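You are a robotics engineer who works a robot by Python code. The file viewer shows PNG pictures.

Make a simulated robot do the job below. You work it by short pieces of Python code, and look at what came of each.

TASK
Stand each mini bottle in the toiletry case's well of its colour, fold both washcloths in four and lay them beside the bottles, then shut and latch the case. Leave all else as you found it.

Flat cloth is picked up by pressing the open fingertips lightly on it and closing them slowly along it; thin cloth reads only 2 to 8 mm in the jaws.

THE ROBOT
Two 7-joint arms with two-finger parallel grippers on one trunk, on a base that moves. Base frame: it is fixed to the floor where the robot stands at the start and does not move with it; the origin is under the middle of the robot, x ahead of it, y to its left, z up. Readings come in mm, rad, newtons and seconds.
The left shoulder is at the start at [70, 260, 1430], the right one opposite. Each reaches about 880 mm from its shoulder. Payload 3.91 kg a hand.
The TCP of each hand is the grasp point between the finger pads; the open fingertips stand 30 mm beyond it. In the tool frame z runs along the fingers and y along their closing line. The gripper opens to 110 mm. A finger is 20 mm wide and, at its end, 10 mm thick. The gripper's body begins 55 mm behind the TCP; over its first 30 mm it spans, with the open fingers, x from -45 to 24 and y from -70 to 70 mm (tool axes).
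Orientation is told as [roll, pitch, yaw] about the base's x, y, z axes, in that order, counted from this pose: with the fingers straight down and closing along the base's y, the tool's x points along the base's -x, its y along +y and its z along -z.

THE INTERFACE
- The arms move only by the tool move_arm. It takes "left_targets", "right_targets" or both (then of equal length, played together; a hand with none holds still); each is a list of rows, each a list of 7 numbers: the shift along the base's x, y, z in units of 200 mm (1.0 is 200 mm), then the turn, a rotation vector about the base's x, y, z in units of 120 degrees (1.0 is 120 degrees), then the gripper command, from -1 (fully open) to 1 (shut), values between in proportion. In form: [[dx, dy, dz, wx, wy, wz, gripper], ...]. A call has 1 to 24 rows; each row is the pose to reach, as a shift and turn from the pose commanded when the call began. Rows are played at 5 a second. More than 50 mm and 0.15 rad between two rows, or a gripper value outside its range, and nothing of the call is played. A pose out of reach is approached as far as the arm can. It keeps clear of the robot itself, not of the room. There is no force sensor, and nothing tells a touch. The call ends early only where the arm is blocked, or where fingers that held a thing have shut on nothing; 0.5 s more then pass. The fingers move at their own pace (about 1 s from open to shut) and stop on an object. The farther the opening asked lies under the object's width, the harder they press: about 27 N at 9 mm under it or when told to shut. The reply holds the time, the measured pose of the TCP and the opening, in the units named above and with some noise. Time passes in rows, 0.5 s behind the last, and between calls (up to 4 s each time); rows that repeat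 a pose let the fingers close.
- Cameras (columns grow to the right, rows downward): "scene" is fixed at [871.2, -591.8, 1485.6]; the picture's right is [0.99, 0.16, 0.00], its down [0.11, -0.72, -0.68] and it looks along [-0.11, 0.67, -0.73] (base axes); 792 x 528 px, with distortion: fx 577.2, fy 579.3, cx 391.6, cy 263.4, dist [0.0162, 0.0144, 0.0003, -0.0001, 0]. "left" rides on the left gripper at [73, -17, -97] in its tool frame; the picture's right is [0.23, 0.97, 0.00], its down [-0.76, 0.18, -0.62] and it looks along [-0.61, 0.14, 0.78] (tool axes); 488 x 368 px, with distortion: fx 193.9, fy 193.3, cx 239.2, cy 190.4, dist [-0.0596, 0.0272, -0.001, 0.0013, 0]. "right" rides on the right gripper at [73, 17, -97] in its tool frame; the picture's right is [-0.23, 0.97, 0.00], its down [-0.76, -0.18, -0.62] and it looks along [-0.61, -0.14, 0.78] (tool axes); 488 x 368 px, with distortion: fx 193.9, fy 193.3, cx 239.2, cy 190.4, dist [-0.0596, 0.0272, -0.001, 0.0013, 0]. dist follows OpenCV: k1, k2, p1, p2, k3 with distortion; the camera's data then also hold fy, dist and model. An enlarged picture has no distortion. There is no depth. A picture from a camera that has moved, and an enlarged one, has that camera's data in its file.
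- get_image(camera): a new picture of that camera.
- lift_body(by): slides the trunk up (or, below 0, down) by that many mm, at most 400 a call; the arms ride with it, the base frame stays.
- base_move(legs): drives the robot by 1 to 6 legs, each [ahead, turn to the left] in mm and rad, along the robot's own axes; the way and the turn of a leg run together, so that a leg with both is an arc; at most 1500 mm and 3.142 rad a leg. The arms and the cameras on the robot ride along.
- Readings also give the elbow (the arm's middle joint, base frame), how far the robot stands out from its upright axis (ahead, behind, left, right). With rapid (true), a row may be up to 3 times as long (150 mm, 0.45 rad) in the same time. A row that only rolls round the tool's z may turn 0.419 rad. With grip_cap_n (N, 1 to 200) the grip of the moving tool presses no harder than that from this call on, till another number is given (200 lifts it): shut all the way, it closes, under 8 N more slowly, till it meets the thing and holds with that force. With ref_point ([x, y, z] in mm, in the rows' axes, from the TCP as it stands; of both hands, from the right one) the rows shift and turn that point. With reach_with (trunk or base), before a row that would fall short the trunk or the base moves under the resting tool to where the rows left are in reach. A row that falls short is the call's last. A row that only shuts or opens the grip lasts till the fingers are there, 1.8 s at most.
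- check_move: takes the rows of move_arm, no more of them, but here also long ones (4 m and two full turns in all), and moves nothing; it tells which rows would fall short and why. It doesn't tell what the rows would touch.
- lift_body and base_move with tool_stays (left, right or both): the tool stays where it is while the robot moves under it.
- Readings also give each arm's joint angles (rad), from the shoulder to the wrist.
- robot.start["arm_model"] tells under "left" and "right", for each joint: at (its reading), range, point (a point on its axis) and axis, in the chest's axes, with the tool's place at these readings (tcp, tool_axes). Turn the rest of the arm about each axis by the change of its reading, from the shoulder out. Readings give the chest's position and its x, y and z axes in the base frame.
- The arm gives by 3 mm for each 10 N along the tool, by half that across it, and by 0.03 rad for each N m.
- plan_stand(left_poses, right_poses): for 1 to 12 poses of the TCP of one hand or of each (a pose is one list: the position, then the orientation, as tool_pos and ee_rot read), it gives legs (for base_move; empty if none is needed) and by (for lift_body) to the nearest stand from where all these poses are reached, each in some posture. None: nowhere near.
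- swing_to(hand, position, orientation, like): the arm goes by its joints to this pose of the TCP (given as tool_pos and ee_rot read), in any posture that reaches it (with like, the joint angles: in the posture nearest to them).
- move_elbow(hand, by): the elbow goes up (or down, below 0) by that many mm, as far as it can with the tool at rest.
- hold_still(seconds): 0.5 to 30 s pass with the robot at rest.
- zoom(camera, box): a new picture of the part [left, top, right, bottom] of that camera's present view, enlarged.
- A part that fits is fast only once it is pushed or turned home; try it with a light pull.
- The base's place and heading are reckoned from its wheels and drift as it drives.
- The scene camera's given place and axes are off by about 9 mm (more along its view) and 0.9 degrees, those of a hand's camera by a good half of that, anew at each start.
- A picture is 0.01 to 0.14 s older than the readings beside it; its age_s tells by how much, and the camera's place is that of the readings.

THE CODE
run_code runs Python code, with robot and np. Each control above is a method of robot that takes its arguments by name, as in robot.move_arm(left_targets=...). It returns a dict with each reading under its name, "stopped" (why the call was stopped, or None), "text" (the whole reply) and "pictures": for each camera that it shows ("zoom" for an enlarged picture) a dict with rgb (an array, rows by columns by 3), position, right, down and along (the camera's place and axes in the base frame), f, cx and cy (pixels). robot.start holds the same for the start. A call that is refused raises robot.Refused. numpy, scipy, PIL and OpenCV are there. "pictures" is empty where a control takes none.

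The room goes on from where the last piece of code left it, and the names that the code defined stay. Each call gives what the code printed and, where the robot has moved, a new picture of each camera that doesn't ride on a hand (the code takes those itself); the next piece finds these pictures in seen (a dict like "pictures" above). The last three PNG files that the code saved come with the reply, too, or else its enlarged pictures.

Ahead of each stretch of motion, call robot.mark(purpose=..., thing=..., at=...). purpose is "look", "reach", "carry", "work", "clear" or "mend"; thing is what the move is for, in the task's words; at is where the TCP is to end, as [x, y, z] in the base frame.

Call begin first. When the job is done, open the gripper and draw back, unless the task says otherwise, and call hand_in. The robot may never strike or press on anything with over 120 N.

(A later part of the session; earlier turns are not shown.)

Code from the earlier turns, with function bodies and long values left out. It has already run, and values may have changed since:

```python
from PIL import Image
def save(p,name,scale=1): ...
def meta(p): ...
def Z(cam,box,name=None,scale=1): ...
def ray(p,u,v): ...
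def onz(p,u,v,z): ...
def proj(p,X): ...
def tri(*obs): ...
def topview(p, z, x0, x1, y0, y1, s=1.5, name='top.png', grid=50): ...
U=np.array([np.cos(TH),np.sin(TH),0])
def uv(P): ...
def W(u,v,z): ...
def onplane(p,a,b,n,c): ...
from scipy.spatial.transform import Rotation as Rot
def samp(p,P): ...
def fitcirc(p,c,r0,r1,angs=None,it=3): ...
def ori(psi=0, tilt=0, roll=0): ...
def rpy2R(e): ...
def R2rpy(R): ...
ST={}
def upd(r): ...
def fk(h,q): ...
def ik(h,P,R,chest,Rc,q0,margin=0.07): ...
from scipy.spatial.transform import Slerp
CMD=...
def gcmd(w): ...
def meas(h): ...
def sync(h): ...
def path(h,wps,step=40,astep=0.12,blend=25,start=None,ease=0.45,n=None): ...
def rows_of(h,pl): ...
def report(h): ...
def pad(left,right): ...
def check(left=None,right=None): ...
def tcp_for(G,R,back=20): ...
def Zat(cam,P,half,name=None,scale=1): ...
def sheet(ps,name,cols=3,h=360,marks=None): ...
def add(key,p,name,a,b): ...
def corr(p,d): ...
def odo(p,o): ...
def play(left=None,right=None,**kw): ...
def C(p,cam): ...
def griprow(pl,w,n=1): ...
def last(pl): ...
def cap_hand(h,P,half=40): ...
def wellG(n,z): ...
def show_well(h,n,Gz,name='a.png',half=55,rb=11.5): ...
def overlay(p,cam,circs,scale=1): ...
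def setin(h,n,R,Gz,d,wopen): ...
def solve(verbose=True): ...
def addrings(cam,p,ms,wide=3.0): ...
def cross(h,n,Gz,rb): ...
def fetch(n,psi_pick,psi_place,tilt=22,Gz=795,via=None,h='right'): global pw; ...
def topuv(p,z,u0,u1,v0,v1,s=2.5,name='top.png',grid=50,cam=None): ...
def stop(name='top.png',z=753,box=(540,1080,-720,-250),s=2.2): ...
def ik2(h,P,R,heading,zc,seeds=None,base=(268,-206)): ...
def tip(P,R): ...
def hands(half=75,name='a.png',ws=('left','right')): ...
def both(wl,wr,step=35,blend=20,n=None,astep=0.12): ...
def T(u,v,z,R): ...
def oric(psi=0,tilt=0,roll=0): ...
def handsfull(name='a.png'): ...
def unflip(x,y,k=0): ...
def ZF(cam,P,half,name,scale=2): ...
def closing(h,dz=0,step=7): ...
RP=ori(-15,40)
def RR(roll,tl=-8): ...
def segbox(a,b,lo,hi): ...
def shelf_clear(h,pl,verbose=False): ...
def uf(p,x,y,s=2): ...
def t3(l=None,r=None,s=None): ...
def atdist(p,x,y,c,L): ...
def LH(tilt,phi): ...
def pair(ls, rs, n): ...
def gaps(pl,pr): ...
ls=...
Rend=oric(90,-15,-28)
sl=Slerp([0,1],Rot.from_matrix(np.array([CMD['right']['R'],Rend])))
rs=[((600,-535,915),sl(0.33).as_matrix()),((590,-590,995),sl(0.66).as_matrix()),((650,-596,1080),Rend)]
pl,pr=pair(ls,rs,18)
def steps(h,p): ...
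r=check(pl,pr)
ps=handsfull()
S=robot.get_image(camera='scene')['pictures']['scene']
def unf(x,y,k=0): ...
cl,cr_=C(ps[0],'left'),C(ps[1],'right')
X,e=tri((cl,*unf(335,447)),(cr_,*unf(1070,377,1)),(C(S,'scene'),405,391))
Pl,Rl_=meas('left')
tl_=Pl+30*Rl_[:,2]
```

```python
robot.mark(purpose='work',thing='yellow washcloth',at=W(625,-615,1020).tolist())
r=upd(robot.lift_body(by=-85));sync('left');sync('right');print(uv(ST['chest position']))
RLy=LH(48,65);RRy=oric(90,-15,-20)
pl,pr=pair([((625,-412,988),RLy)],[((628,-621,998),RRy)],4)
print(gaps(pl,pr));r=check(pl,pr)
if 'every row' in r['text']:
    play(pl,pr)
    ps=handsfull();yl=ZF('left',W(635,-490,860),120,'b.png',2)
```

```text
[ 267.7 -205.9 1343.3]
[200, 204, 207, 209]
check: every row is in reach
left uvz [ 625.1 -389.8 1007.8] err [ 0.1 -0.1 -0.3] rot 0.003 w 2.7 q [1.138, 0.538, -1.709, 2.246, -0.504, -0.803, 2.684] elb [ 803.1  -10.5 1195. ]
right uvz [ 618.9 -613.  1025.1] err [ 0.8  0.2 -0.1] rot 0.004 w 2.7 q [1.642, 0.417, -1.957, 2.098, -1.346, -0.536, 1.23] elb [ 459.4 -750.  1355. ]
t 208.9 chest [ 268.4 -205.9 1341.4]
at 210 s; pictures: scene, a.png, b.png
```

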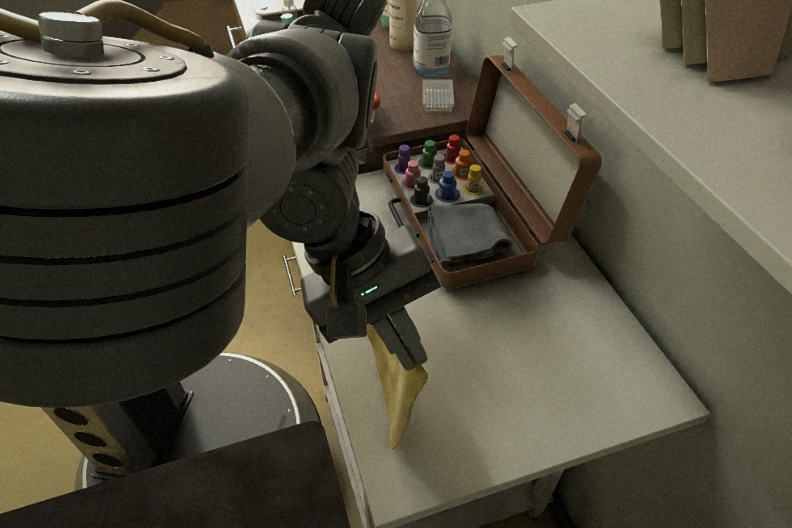

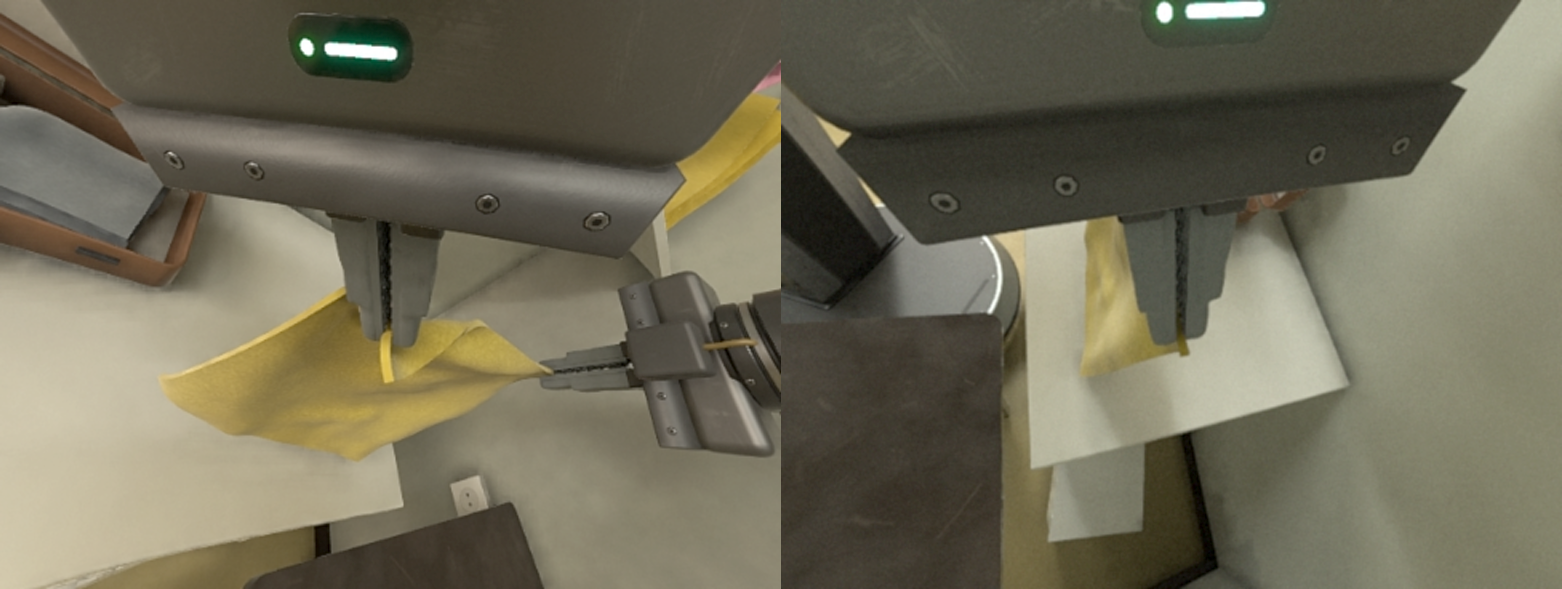

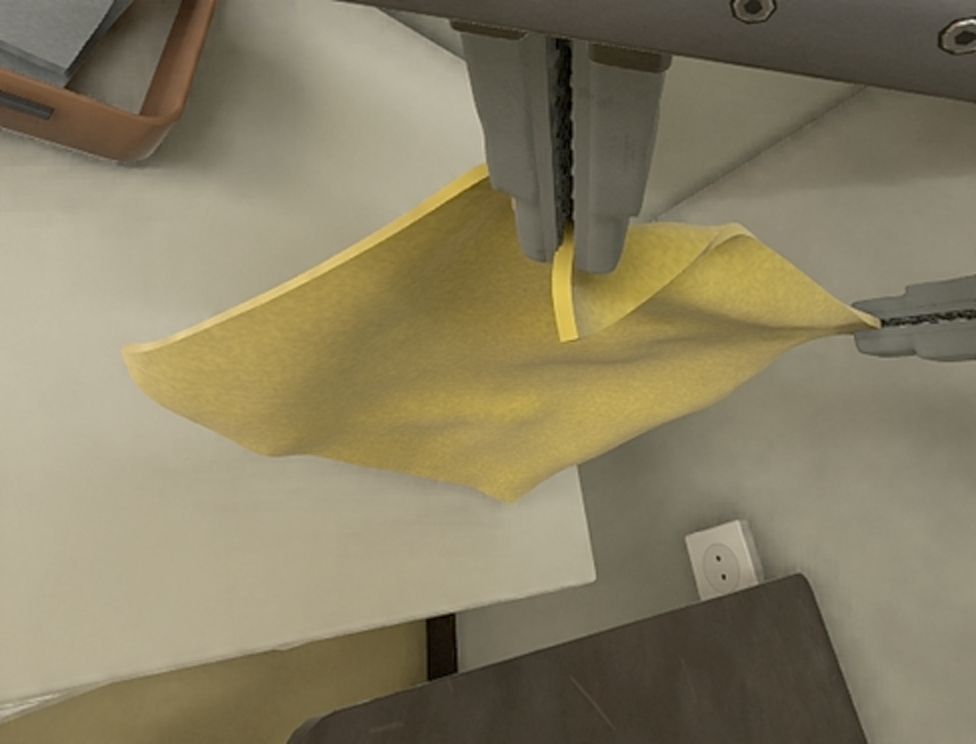

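```python
prof=[(618,982,-20),(690,962,-16),(755,915,-12),(795,858,-10)]
pl,pr=pair([((u-4,-414,z-22),RLy) for u,z,a in prof],[((u,-623,z),oric(90,-15,a)) for u,z,a in prof],14)
print(gaps(pl,pr),steps('left',pl),steps('right',pr));shelf_clear('left',pl);shelf_clear('right',pr);r=check(pl,pr)
if 'every row' in r['text']:
    robot.mark(purpose='work',thing='yellow washcloth',at=pr[-1][0].tolist())
    play(pl,pr)
    ps=handsfull();pz=stop(z=753,box=(560,900,-700,-330))
    a=topuv(ps[0],753,560,860,-700,-340,2.2,None,cam='left');b=topuv(ps[1],753,560,860,-700,-340,2.2,None,cam='right')
    Image.fromarray(np.hstack([a,b])).save('b.png')
```

```text
[209, 210, 210, 210, 210, 210, 210, 210, 210, 210, 210, 210, 210, 210] (np.float64(29.4), 0.0) (np.float64(30.0), 0.021)
shelf clearance [150, 155, 159, 161, 155, 144, 134, 130, 131, 136, 144, 155, 166, 172]
shelf clearance [192, 196, 197, 192, 170, 141, 115, 91, 68, 48, 33, 22, 19, 19]
check: every row is in reach
left uvz [ 791.2 -392.   855.6] err [ 0.2 -0.3 -0.5] rot 0.003 w 2.7 q [0.967, 0.559, -1.707, 1.491, -0.229, -0.145, 2.21] elb [ 778.2   11.1 1148. ]
right uvz [ 790.2 -615.2  886.1] err [ 0.2  0.  -0.4] rot 0.007 w 2.7 q [1.36, -0.037, -2.059, 0.838, -1.03, -0.168, 0.489] elb [ 546.5 -606.9 1249. ]
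t 212.8 chest [ 268.1 -206.2 1342.5]
at 213 s; pictures: scene, a.png, top.png, b.png
```

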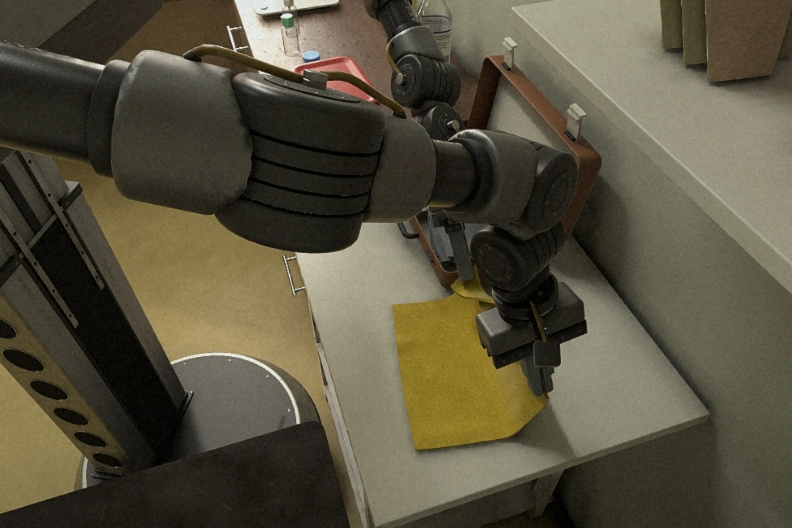

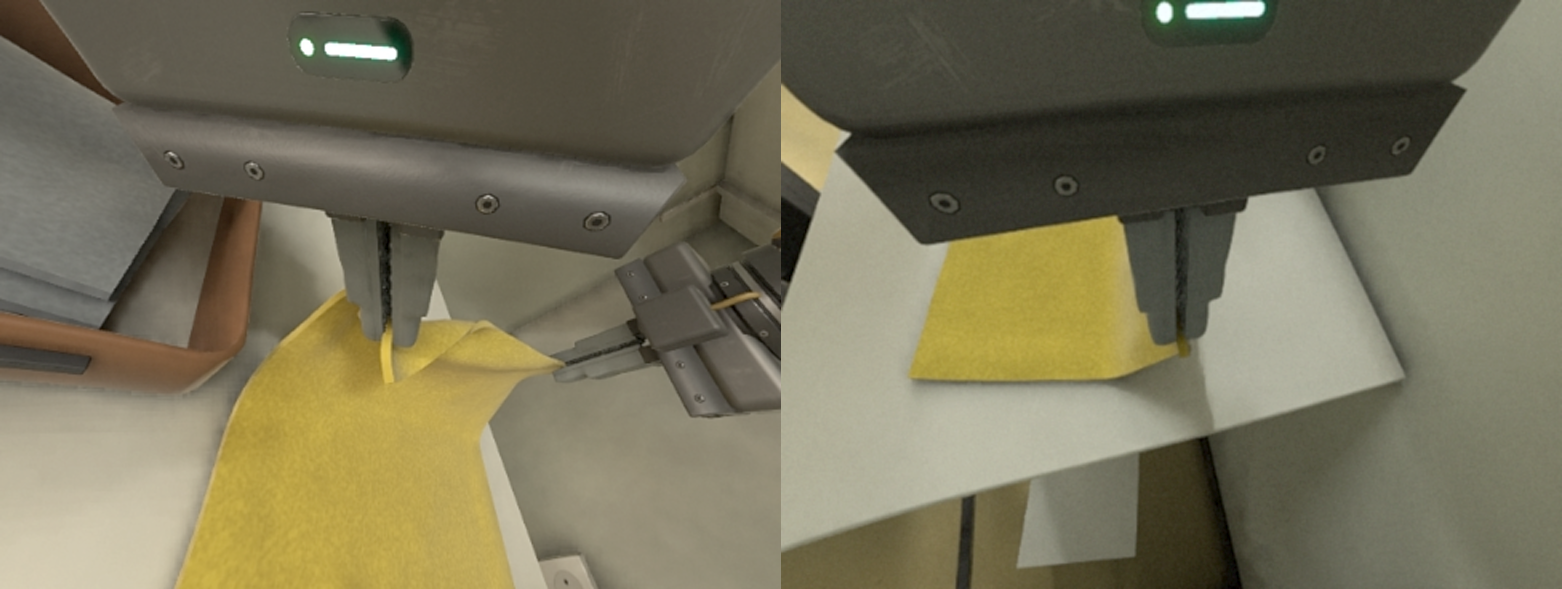

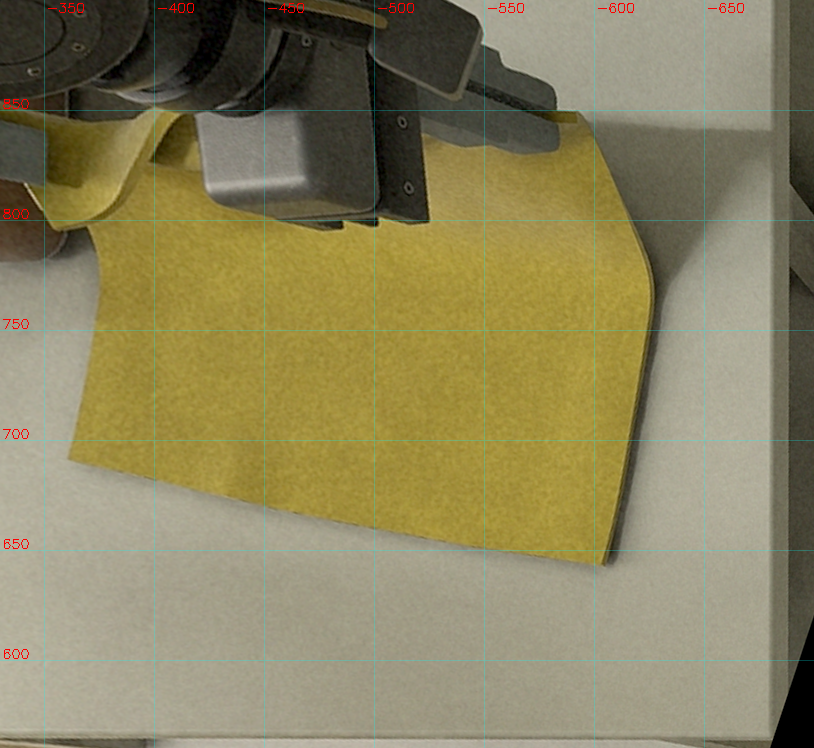

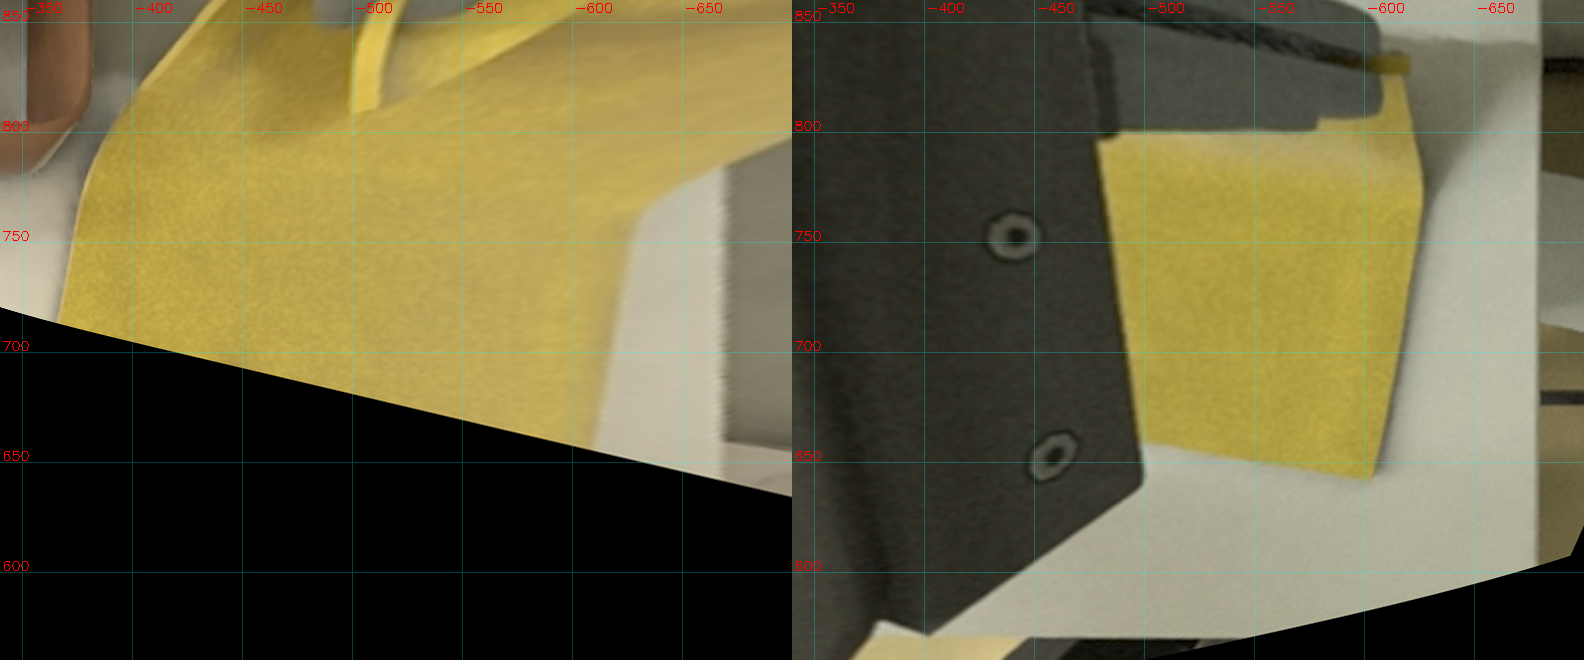

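```python
e=np.array([0.98,-0.195]);t=np.array([-0.195,-0.98])
cL=np.array([691,-361.])+122*e+13*t;cR=np.array([643,-604.])+122*e-18*t
Rz=lambda a:Rot.from_euler('z',np.radians(a)).as_matrix()
ls=[((*(cL+a*e),z),Rz(y)@RLy) for a,z,y in[(-34,834,-6),(-74,806,-11),(-97,769,-11)]]
rs=[((*(cR+a*e),z),oric(90+y,-15,ro)) for a,z,y,ro in[(-30,846,-6,-18),(-78,810,-11,-28),(-103,766,-11,-38)]]
pl,pr=pair(ls,rs,10)
print(gaps(pl,pr),steps('left',pl),steps('right',pr),ls[-1][0],rs[-1][0]);shelf_clear('right',pr);r=check(pl,pr)
def lowest(P,R_,w=0):
    pts=[P+R_@np.array([x,y,z]) for x in(-24,24) for y in(-60,60) for z in(-55,-85)]+[P+R_@np.array([-45,y,-70]) for y in(-20,20)]+[P+R_@np.array([73,y,-97])-[0,0,24] for y in(-17,17)]
    f=[P+R_@np.array([x,s*(w/2+y),z]) for s in(-1,1) for x,y,z in((-5,10,30),(5,10,30),(-10,10,24),(10,10,24),(-10,16,8),(10,16,8))]
    return round(min(p[2] for p in pts),1),round(min(p[2] for p in f),1)
print(lowest(*pl[-1][:2],3),lowest(*pr[-1][:2],3))
if 'every row' in r['text']:
    play(pl,pr)
    ps=hands(90);ys=ZF('scene',W(720,-490,760),100,'b.png',1.5)
```

```text
[212, 215, 217, 218, 217, 217, 217, 217, 217, 217] (np.float64(17.7), 0.035) (np.float64(22.6), 0.065) (np.float64(712.9649999999999), np.float64(-378.615), 769) (np.float64(665.1299999999999), np.float64(-590.0649999999999), 766)
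shelf clearance [35, 59, 82, 107, 136, 164, 191, 220, 243, 252]
check: every row is in reach
(np.float64(777.9), np.float64(759.7)) (np.float64(788.9), np.float64(757.9))
left uvz [ 717.3 -357.2  788.7] err [ 0.1 -0.5 -0.4] rot 0.005 w 2.7 q [0.846, 0.55, -1.791, 1.461, -0.145, -0.045, 2.002] elb [ 754.1   21.1 1113. ]
right uvz [ 649.6 -579.6  788.3] err [ 0.5 -0.6 -0.5] rot 0.005 w 2.7 q [1.141, 0.232, -2.255, 1.534, -0.531, -1.073, 0.901] elb [ 466.9 -682.1 1169. ]
t 215.4 chest [ 268.2 -206.1 1342. ]
at 215 s; pictures: scene, a.png, b.png
```

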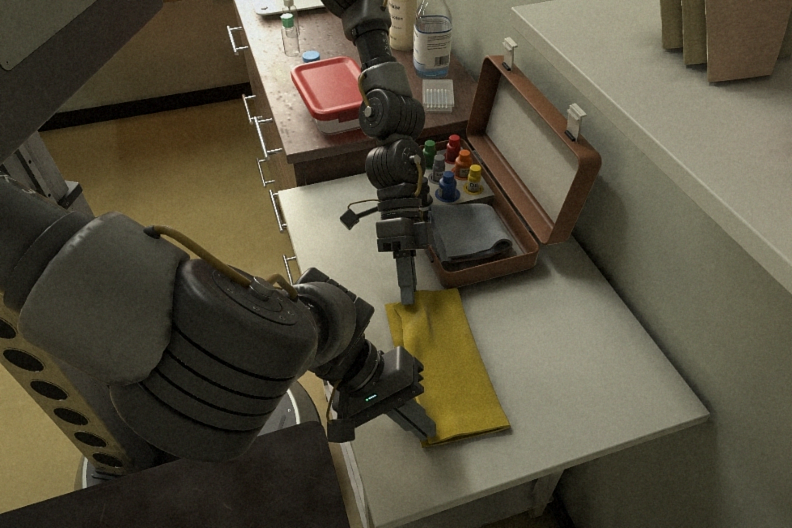

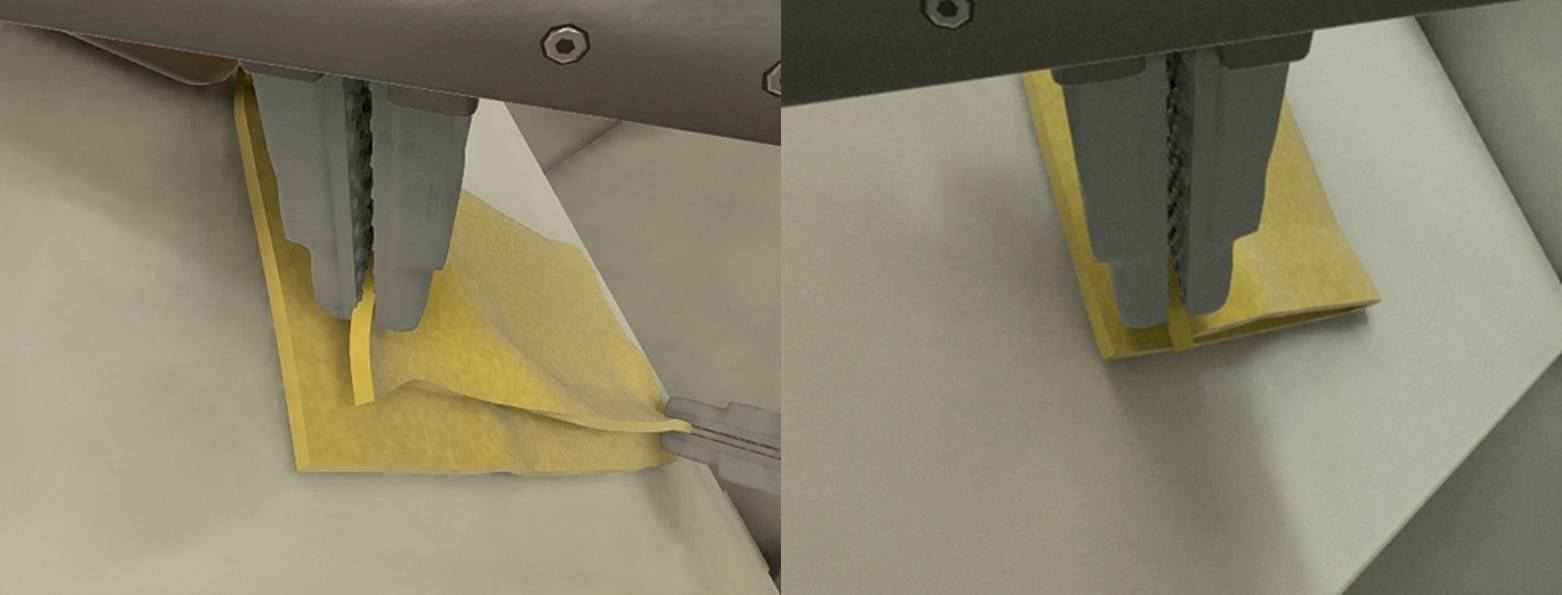

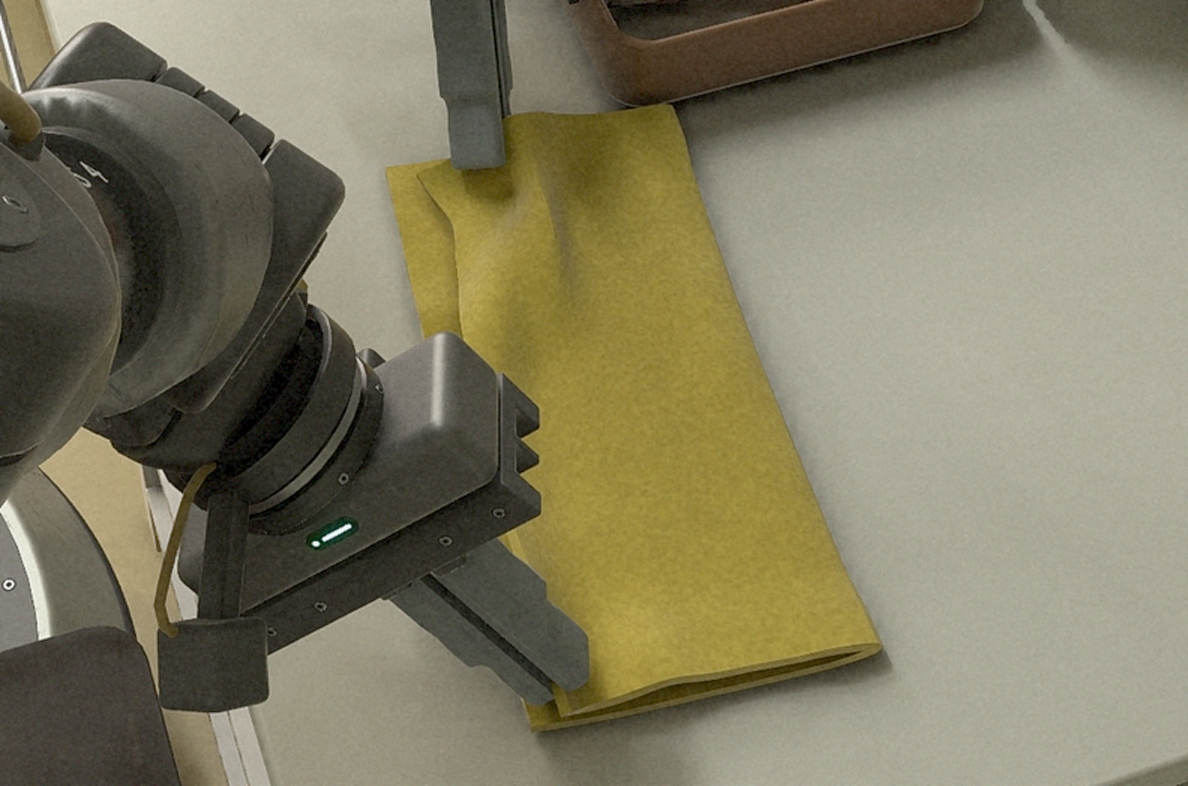

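```python
E3=W(e[0],e[1],0)
def rel(h,dz):
    P,R_=CMD[h]['P'],CMD[h]['R'];P1=P-3*E3+[0,0,dz]
    a=path(h,[(P1,R_,20)],n=3,ease=0);a+=[a[-1]]
    return a+path(h,[(P1-25*R_[:,2]-3*E3,R_),(P1-45*R_[:,2]+[0,0,30],R_,26)],start=a[-1],step=18,blend=6,n=5)
pl,pr=rel('left',3),rel('right',3)
r=check(pl,pr)
if 'every row' in r['text']:
    robot.mark(purpose='clear',thing='yellow washcloth',at=pr[-1][0].tolist())
    play(pl,pr)
    ys=ZF('scene',W(720,-490,760),100,'b.png',1.5);pz=stop(z=756,box=(600,860,-680,-320),s=3);handsfull();
```

```text
check: every row is in reach
left uvz [ 720.8 -323.2  851.2] err [ 0.1  0.1 -1. ] rot 0.003 w 24.8 q [0.929, 0.709, -1.785, 1.717, -0.201, -0.126, 2.051] elb [ 772.3   70.2 1153. ]
right uvz [ 622.8 -562.   855.5] err [ 0.7 -0.1 -0.6] rot 0.006 w 24.7 q [1.052, 0.36, -1.869, 1.794, -1.047, -1.274, 1.056] elb [ 429.7 -709.  1154. ]
t 217.7 chest [ 268.3 -206.1 1342.2]
at 218 s; pictures: scene, b.png, top.png, a.png
```

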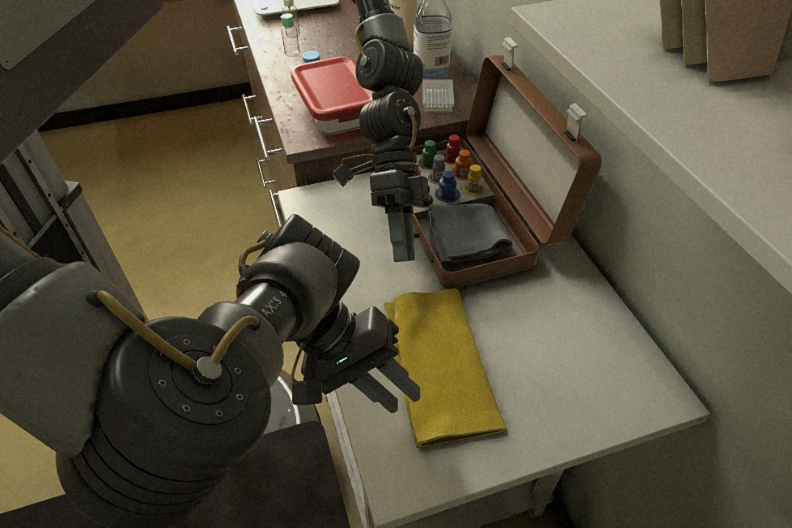

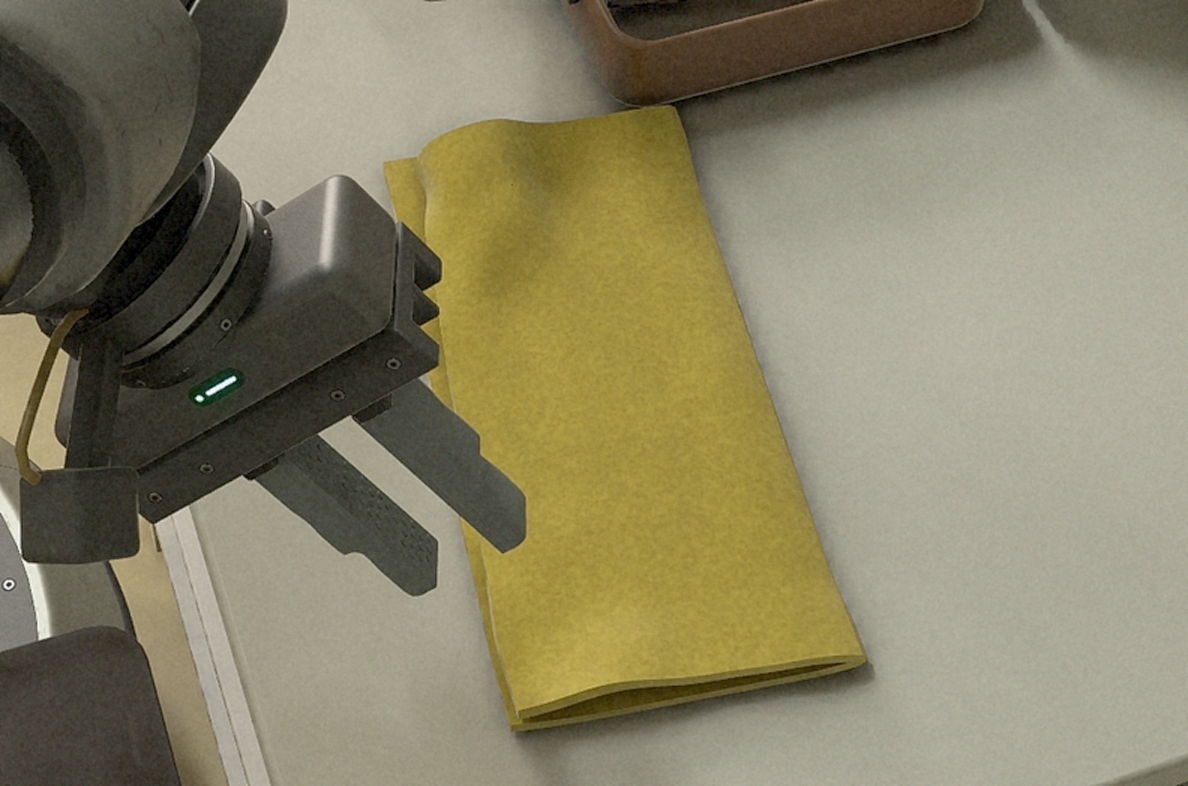

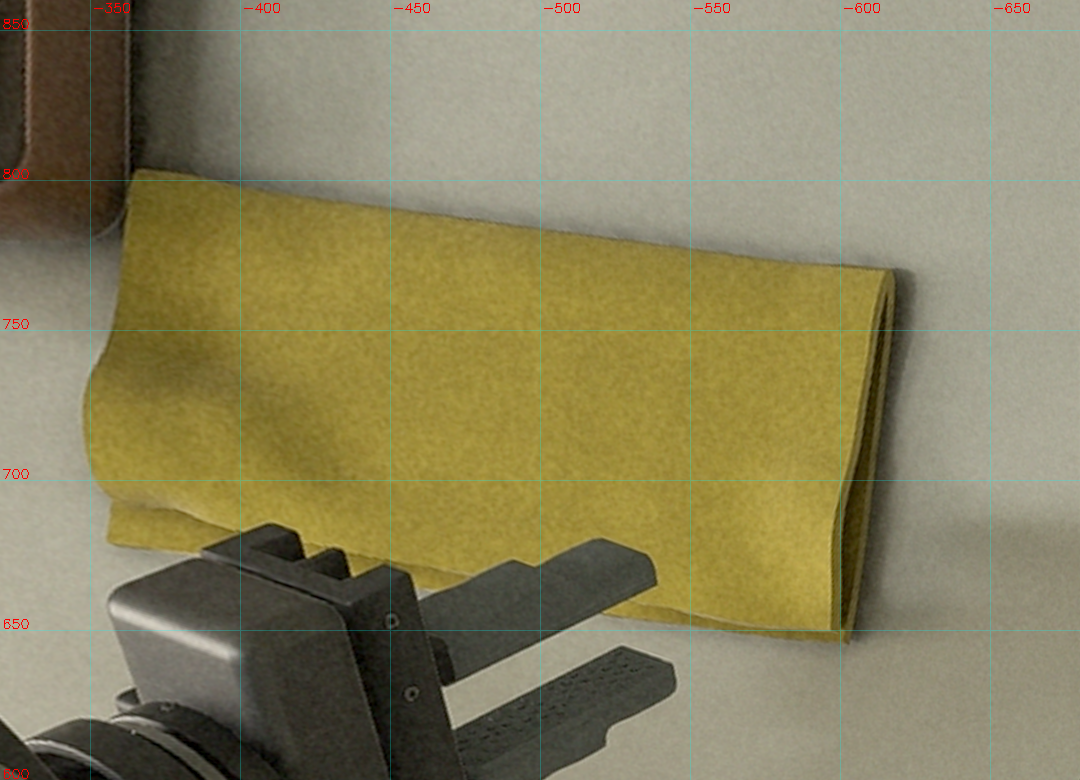

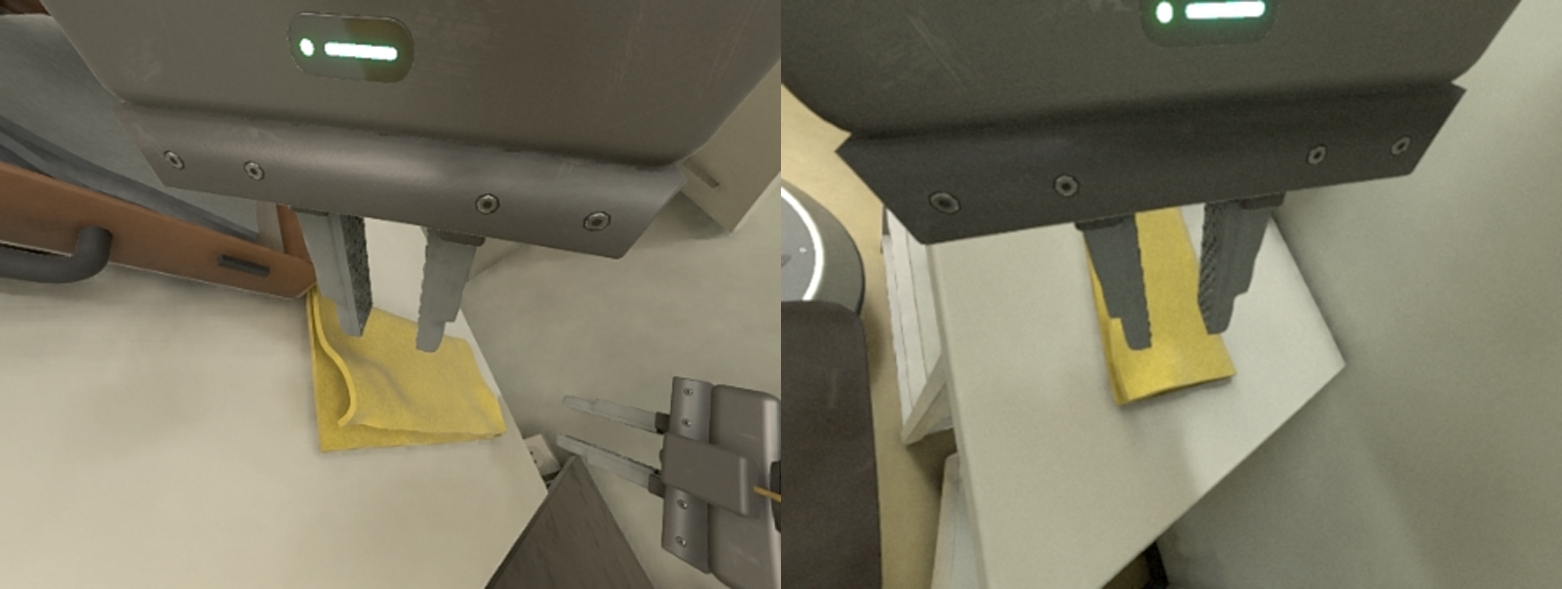

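```python
um,vm=724.5,-484.5
RL=ori(-187.6,-8)
pl=path('left',[T(715,-400,850,oric(-110,20,0)),T(um,vm+8,812,RL)+(58,),T(um,vm,790,RL)+(58,),T(um,vm,756.3,RL)],step=26,astep=0.145,blend=8)
pr=path('right',[T(560,-640,860,RP)+(40,)],step=35,astep=0.14)
print(len(pl),len(pr));shelf_clear('left',pl);r=check(pl,pr)
if 'every row' in r['text']:
    robot.mark(purpose='reach',thing='yellow washcloth',at=pl[-1][0].tolist())
    play(pl,pr)
    pz=stop(z=757,box=(600,860,-680,-320),s=3);hands(100,ws=('left',))
```

```text
23 13
shelf clearance [211, 192, 171, 150, 127, 106, 85, 65, 49, 36, 28, 22, 17, 16, 20, 27, 36, 48, 60, 74, 85, 93, 99]
check: every row is in reach
left uvz [ 720.5 -483.9  787.4] err [0.1 0.  1.4] rot 0.006 w 57.7 q [1.114, -0.309, -2.072, 0.628, -0.998, -0.131, -0.162] elb [ 658.4 -282.5 1174. ]
right uvz [ 541.2 -635.1  882.6] err [-0.2 -0.1 -0.4] rot 0.004 w 38.7 q [0.89, 0.911, -1.861, 2.077, 0.093, -1.004, 1.478] elb [ 241.3 -806.4 1176. ]
t 222.8 chest [ 267.  -205.9 1343.2]
at 223 s; pictures: scene, top.png, a.png
```

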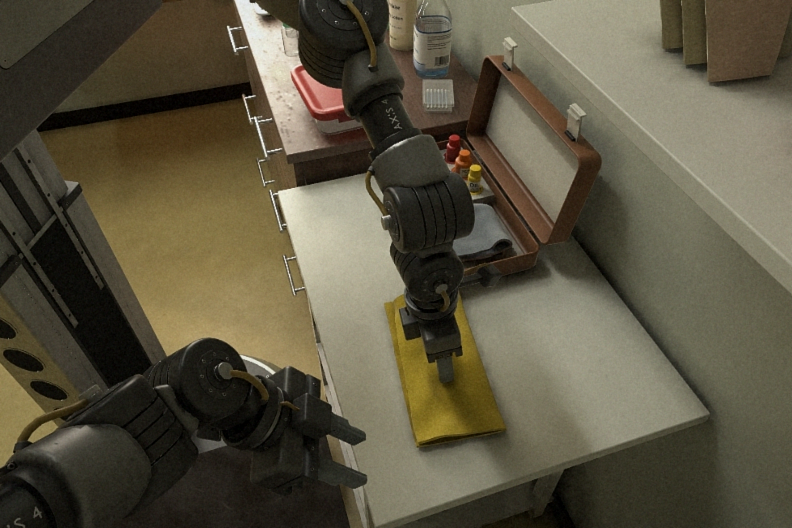

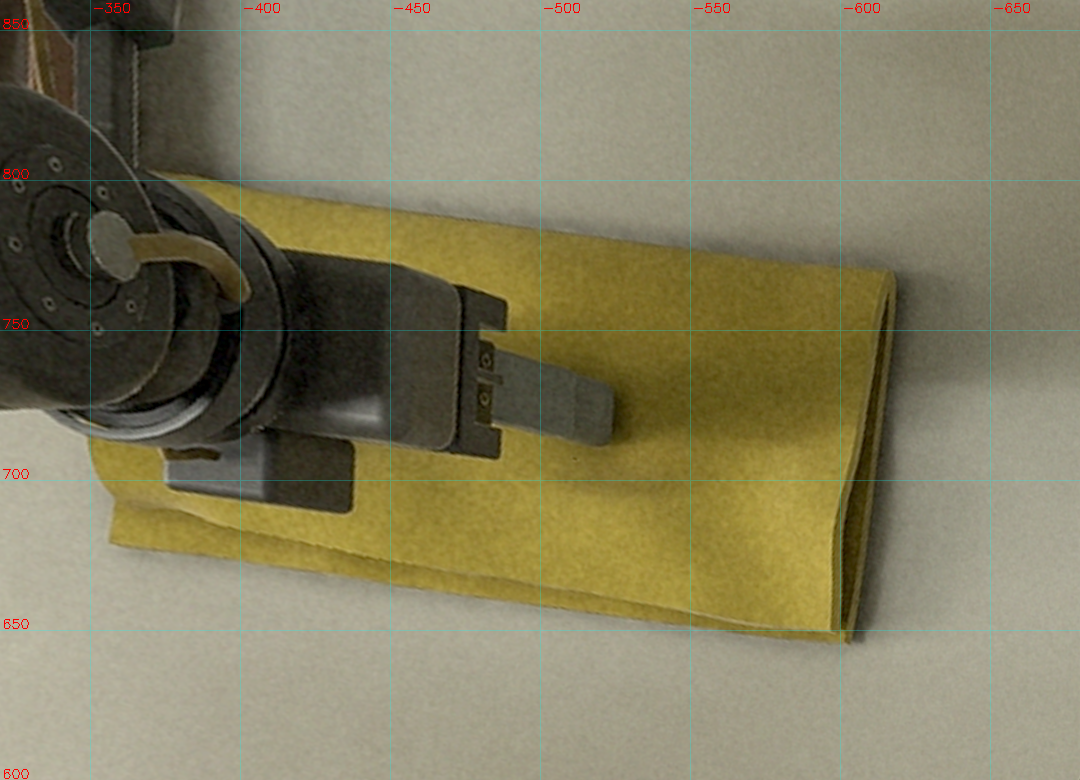

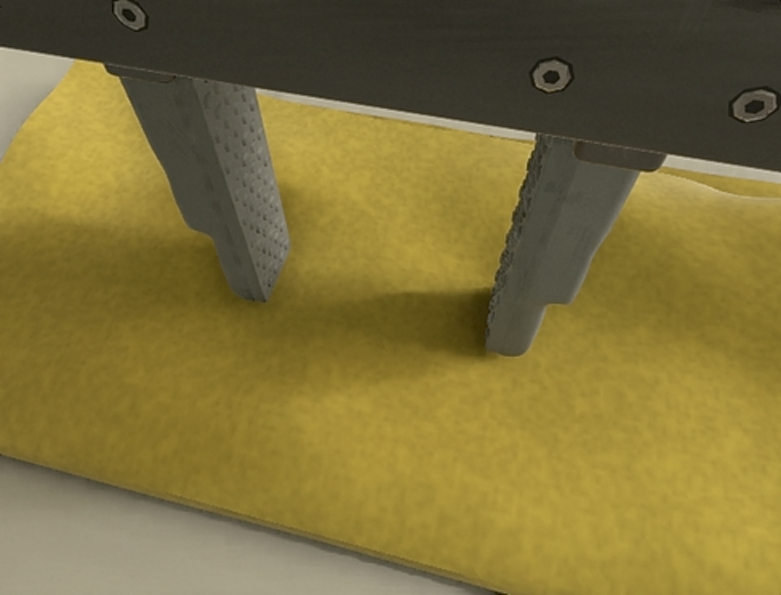

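```python
robot.mark(purpose='work',thing='yellow washcloth',at=T(um,vm,880,RL)[0].tolist())
play(left=closing('left',0.3))
p1=ZF('scene',W(um,vm,760),70,'c.png',1.2)
if ST['left_gripper_width']>8.2:
    pl=path('left',[T(um,vm,850,RL),T(um+2,vm+8,885,RL),T(760,-420,888,RR(20))],step=26,blend=15)
    shelf_clear('left',pl);r=check(left=pl)
    if 'every row' in r['text']:
        play(left=pl);p1=ZF('scene',W(760,-420,840),80,'b.png',1.5);handsfull()
```

```text
left uvz [ 720.1 -484.3  788. ] err [-0.3 -0.4  1.7] rot 0.006 w 10.1 q [1.115, -0.304, -2.066, 0.646, -0.998, -0.145, -0.15] elb [ 660.2 -281.1 1175. ]
t 226.0 chest [ 267.3 -206.  1343.1]
shelf clearance [84, 69, 59, 52, 46, 36, 21, 13, 11, 14]
check: every row is in reach
left uvz [ 755.8 -409.3  915. ] err [ 0.   0.5 -0.9] rot 0.004 w 9.8 q [1.3, 0.293, -1.808, 1.649, -0.942, -0.492, 0.166] elb [ 804.8 -108.9 1236. ]
t 228.5 chest [ 268.2 -206.3 1342. ]
at 229 s; pictures: scene, c.png, b.png, a.png
```

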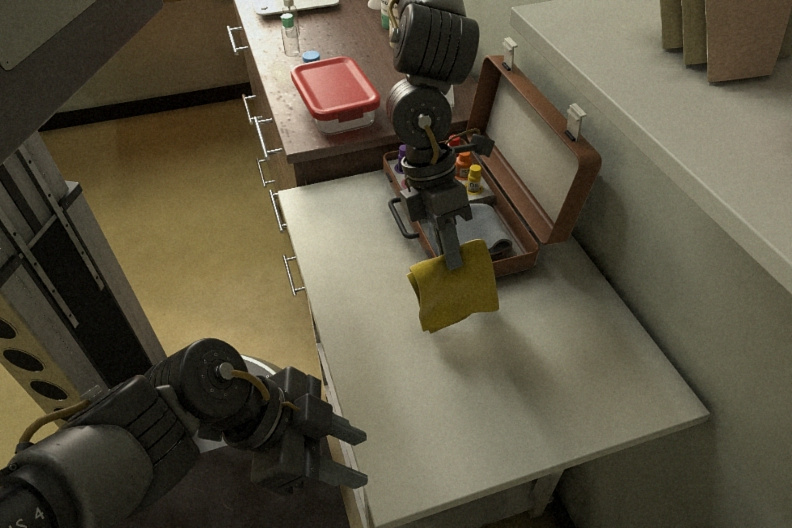

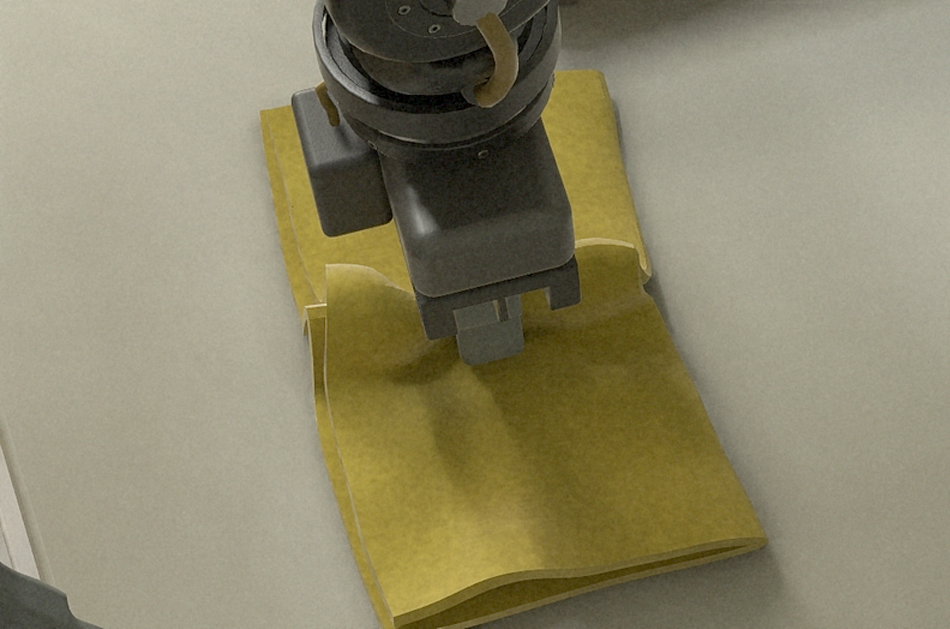

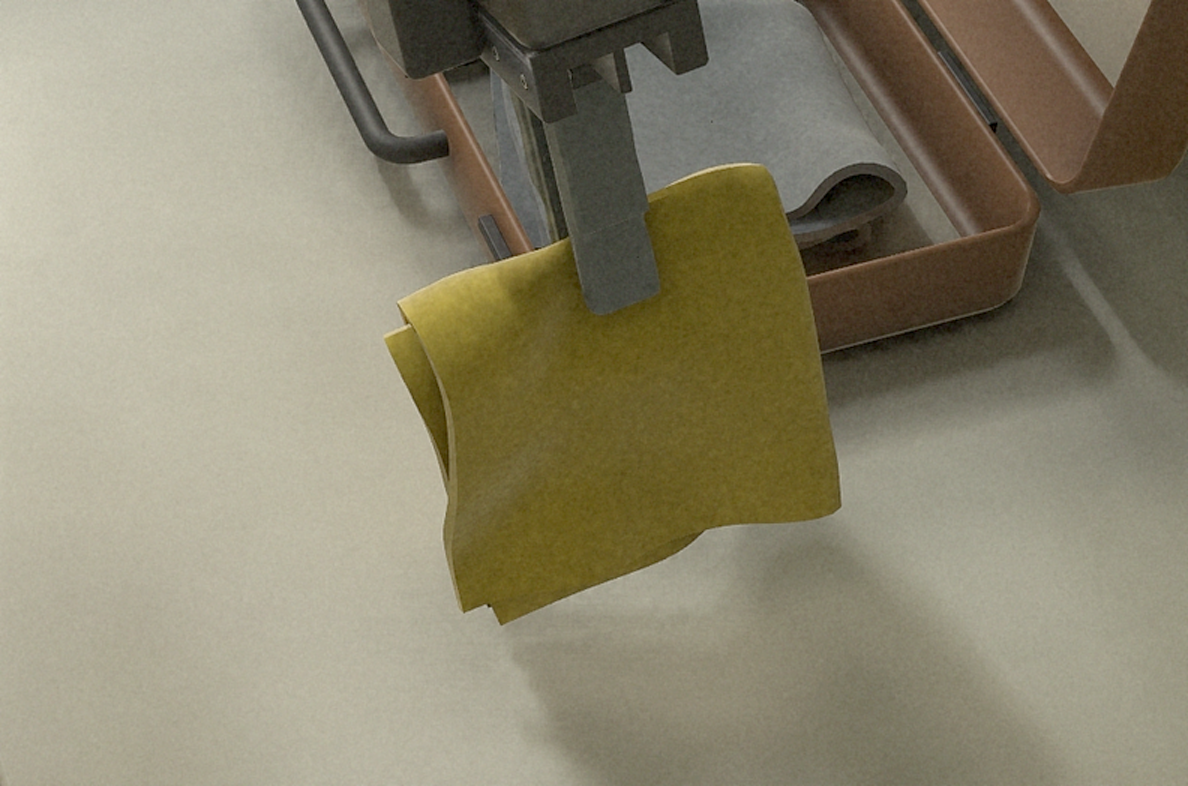

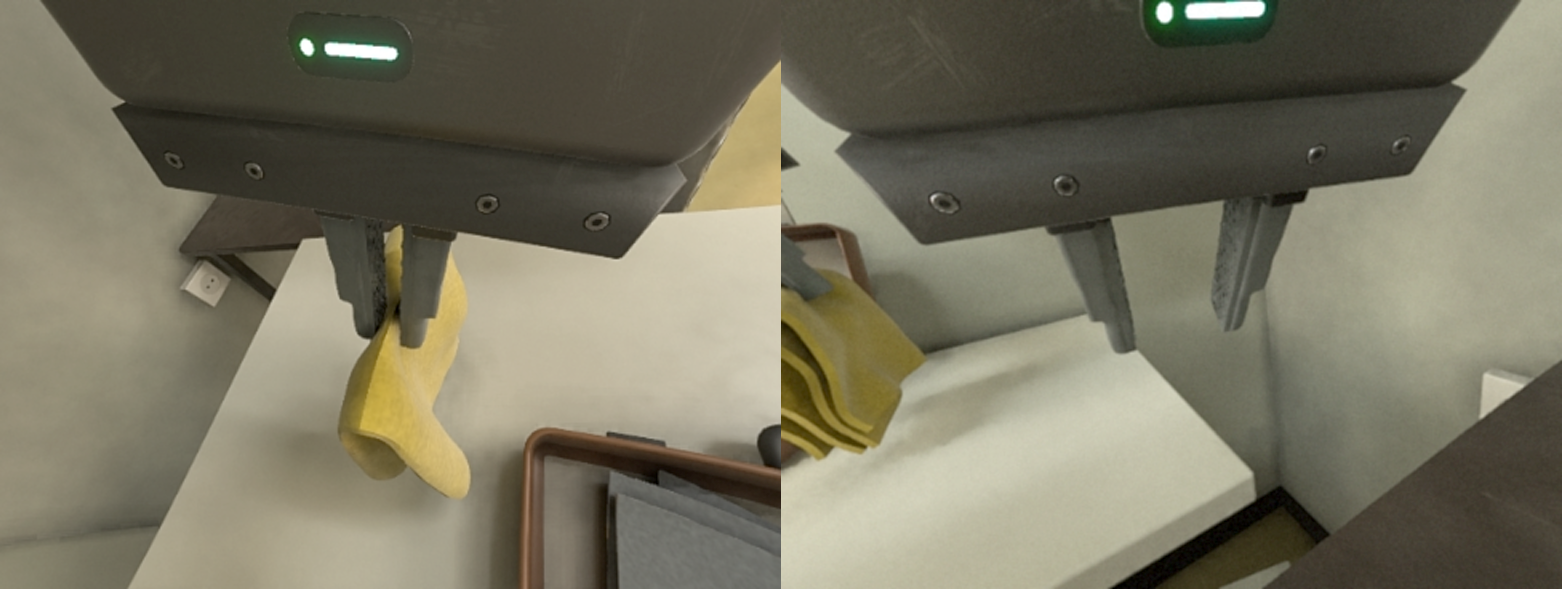

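```python
pl=path('left',[T(795,-412,886,RR(28)),T(870,-410,884,RR(30)),T(870,-405,866,RR(30)),T(870,-350,866,RR(26)),T(870,-292,853,RR(22)),T(870,-256,828,RR(20)),T(870,-240,803,RR(20))],step=22,blend=10)
shelf_clear('left',pl);r=check(left=pl)
if 'every row' in r['text']:
    robot.mark(purpose='carry',thing='yellow washcloth',at=pl[-1][0].tolist())
    play(left=pl)
    p1=ZF('scene',W(868,-290,780),70,'b.png',1.5);hands(130,ws=('left',));
```

```text
shelf clearance [20, 41, 46, 50, 53, 62, 75, 86, 97, 110, 125, 140, 157, 173, 189, 198]
check: every row is in reach
left uvz [ 865.6 -229.9  830.2] err [-0.2 -0.1 -0.7] rot 0.003 w 9.5 q [1.161, 0.709, -1.892, 1.538, -0.572, -0.309, -0.377] elb [ 803.5   54.3 1211.1]
t 233.5 chest [ 268.2 -206.1 1342.1]
at 233 s; pictures: scene, b.png, a.png
```

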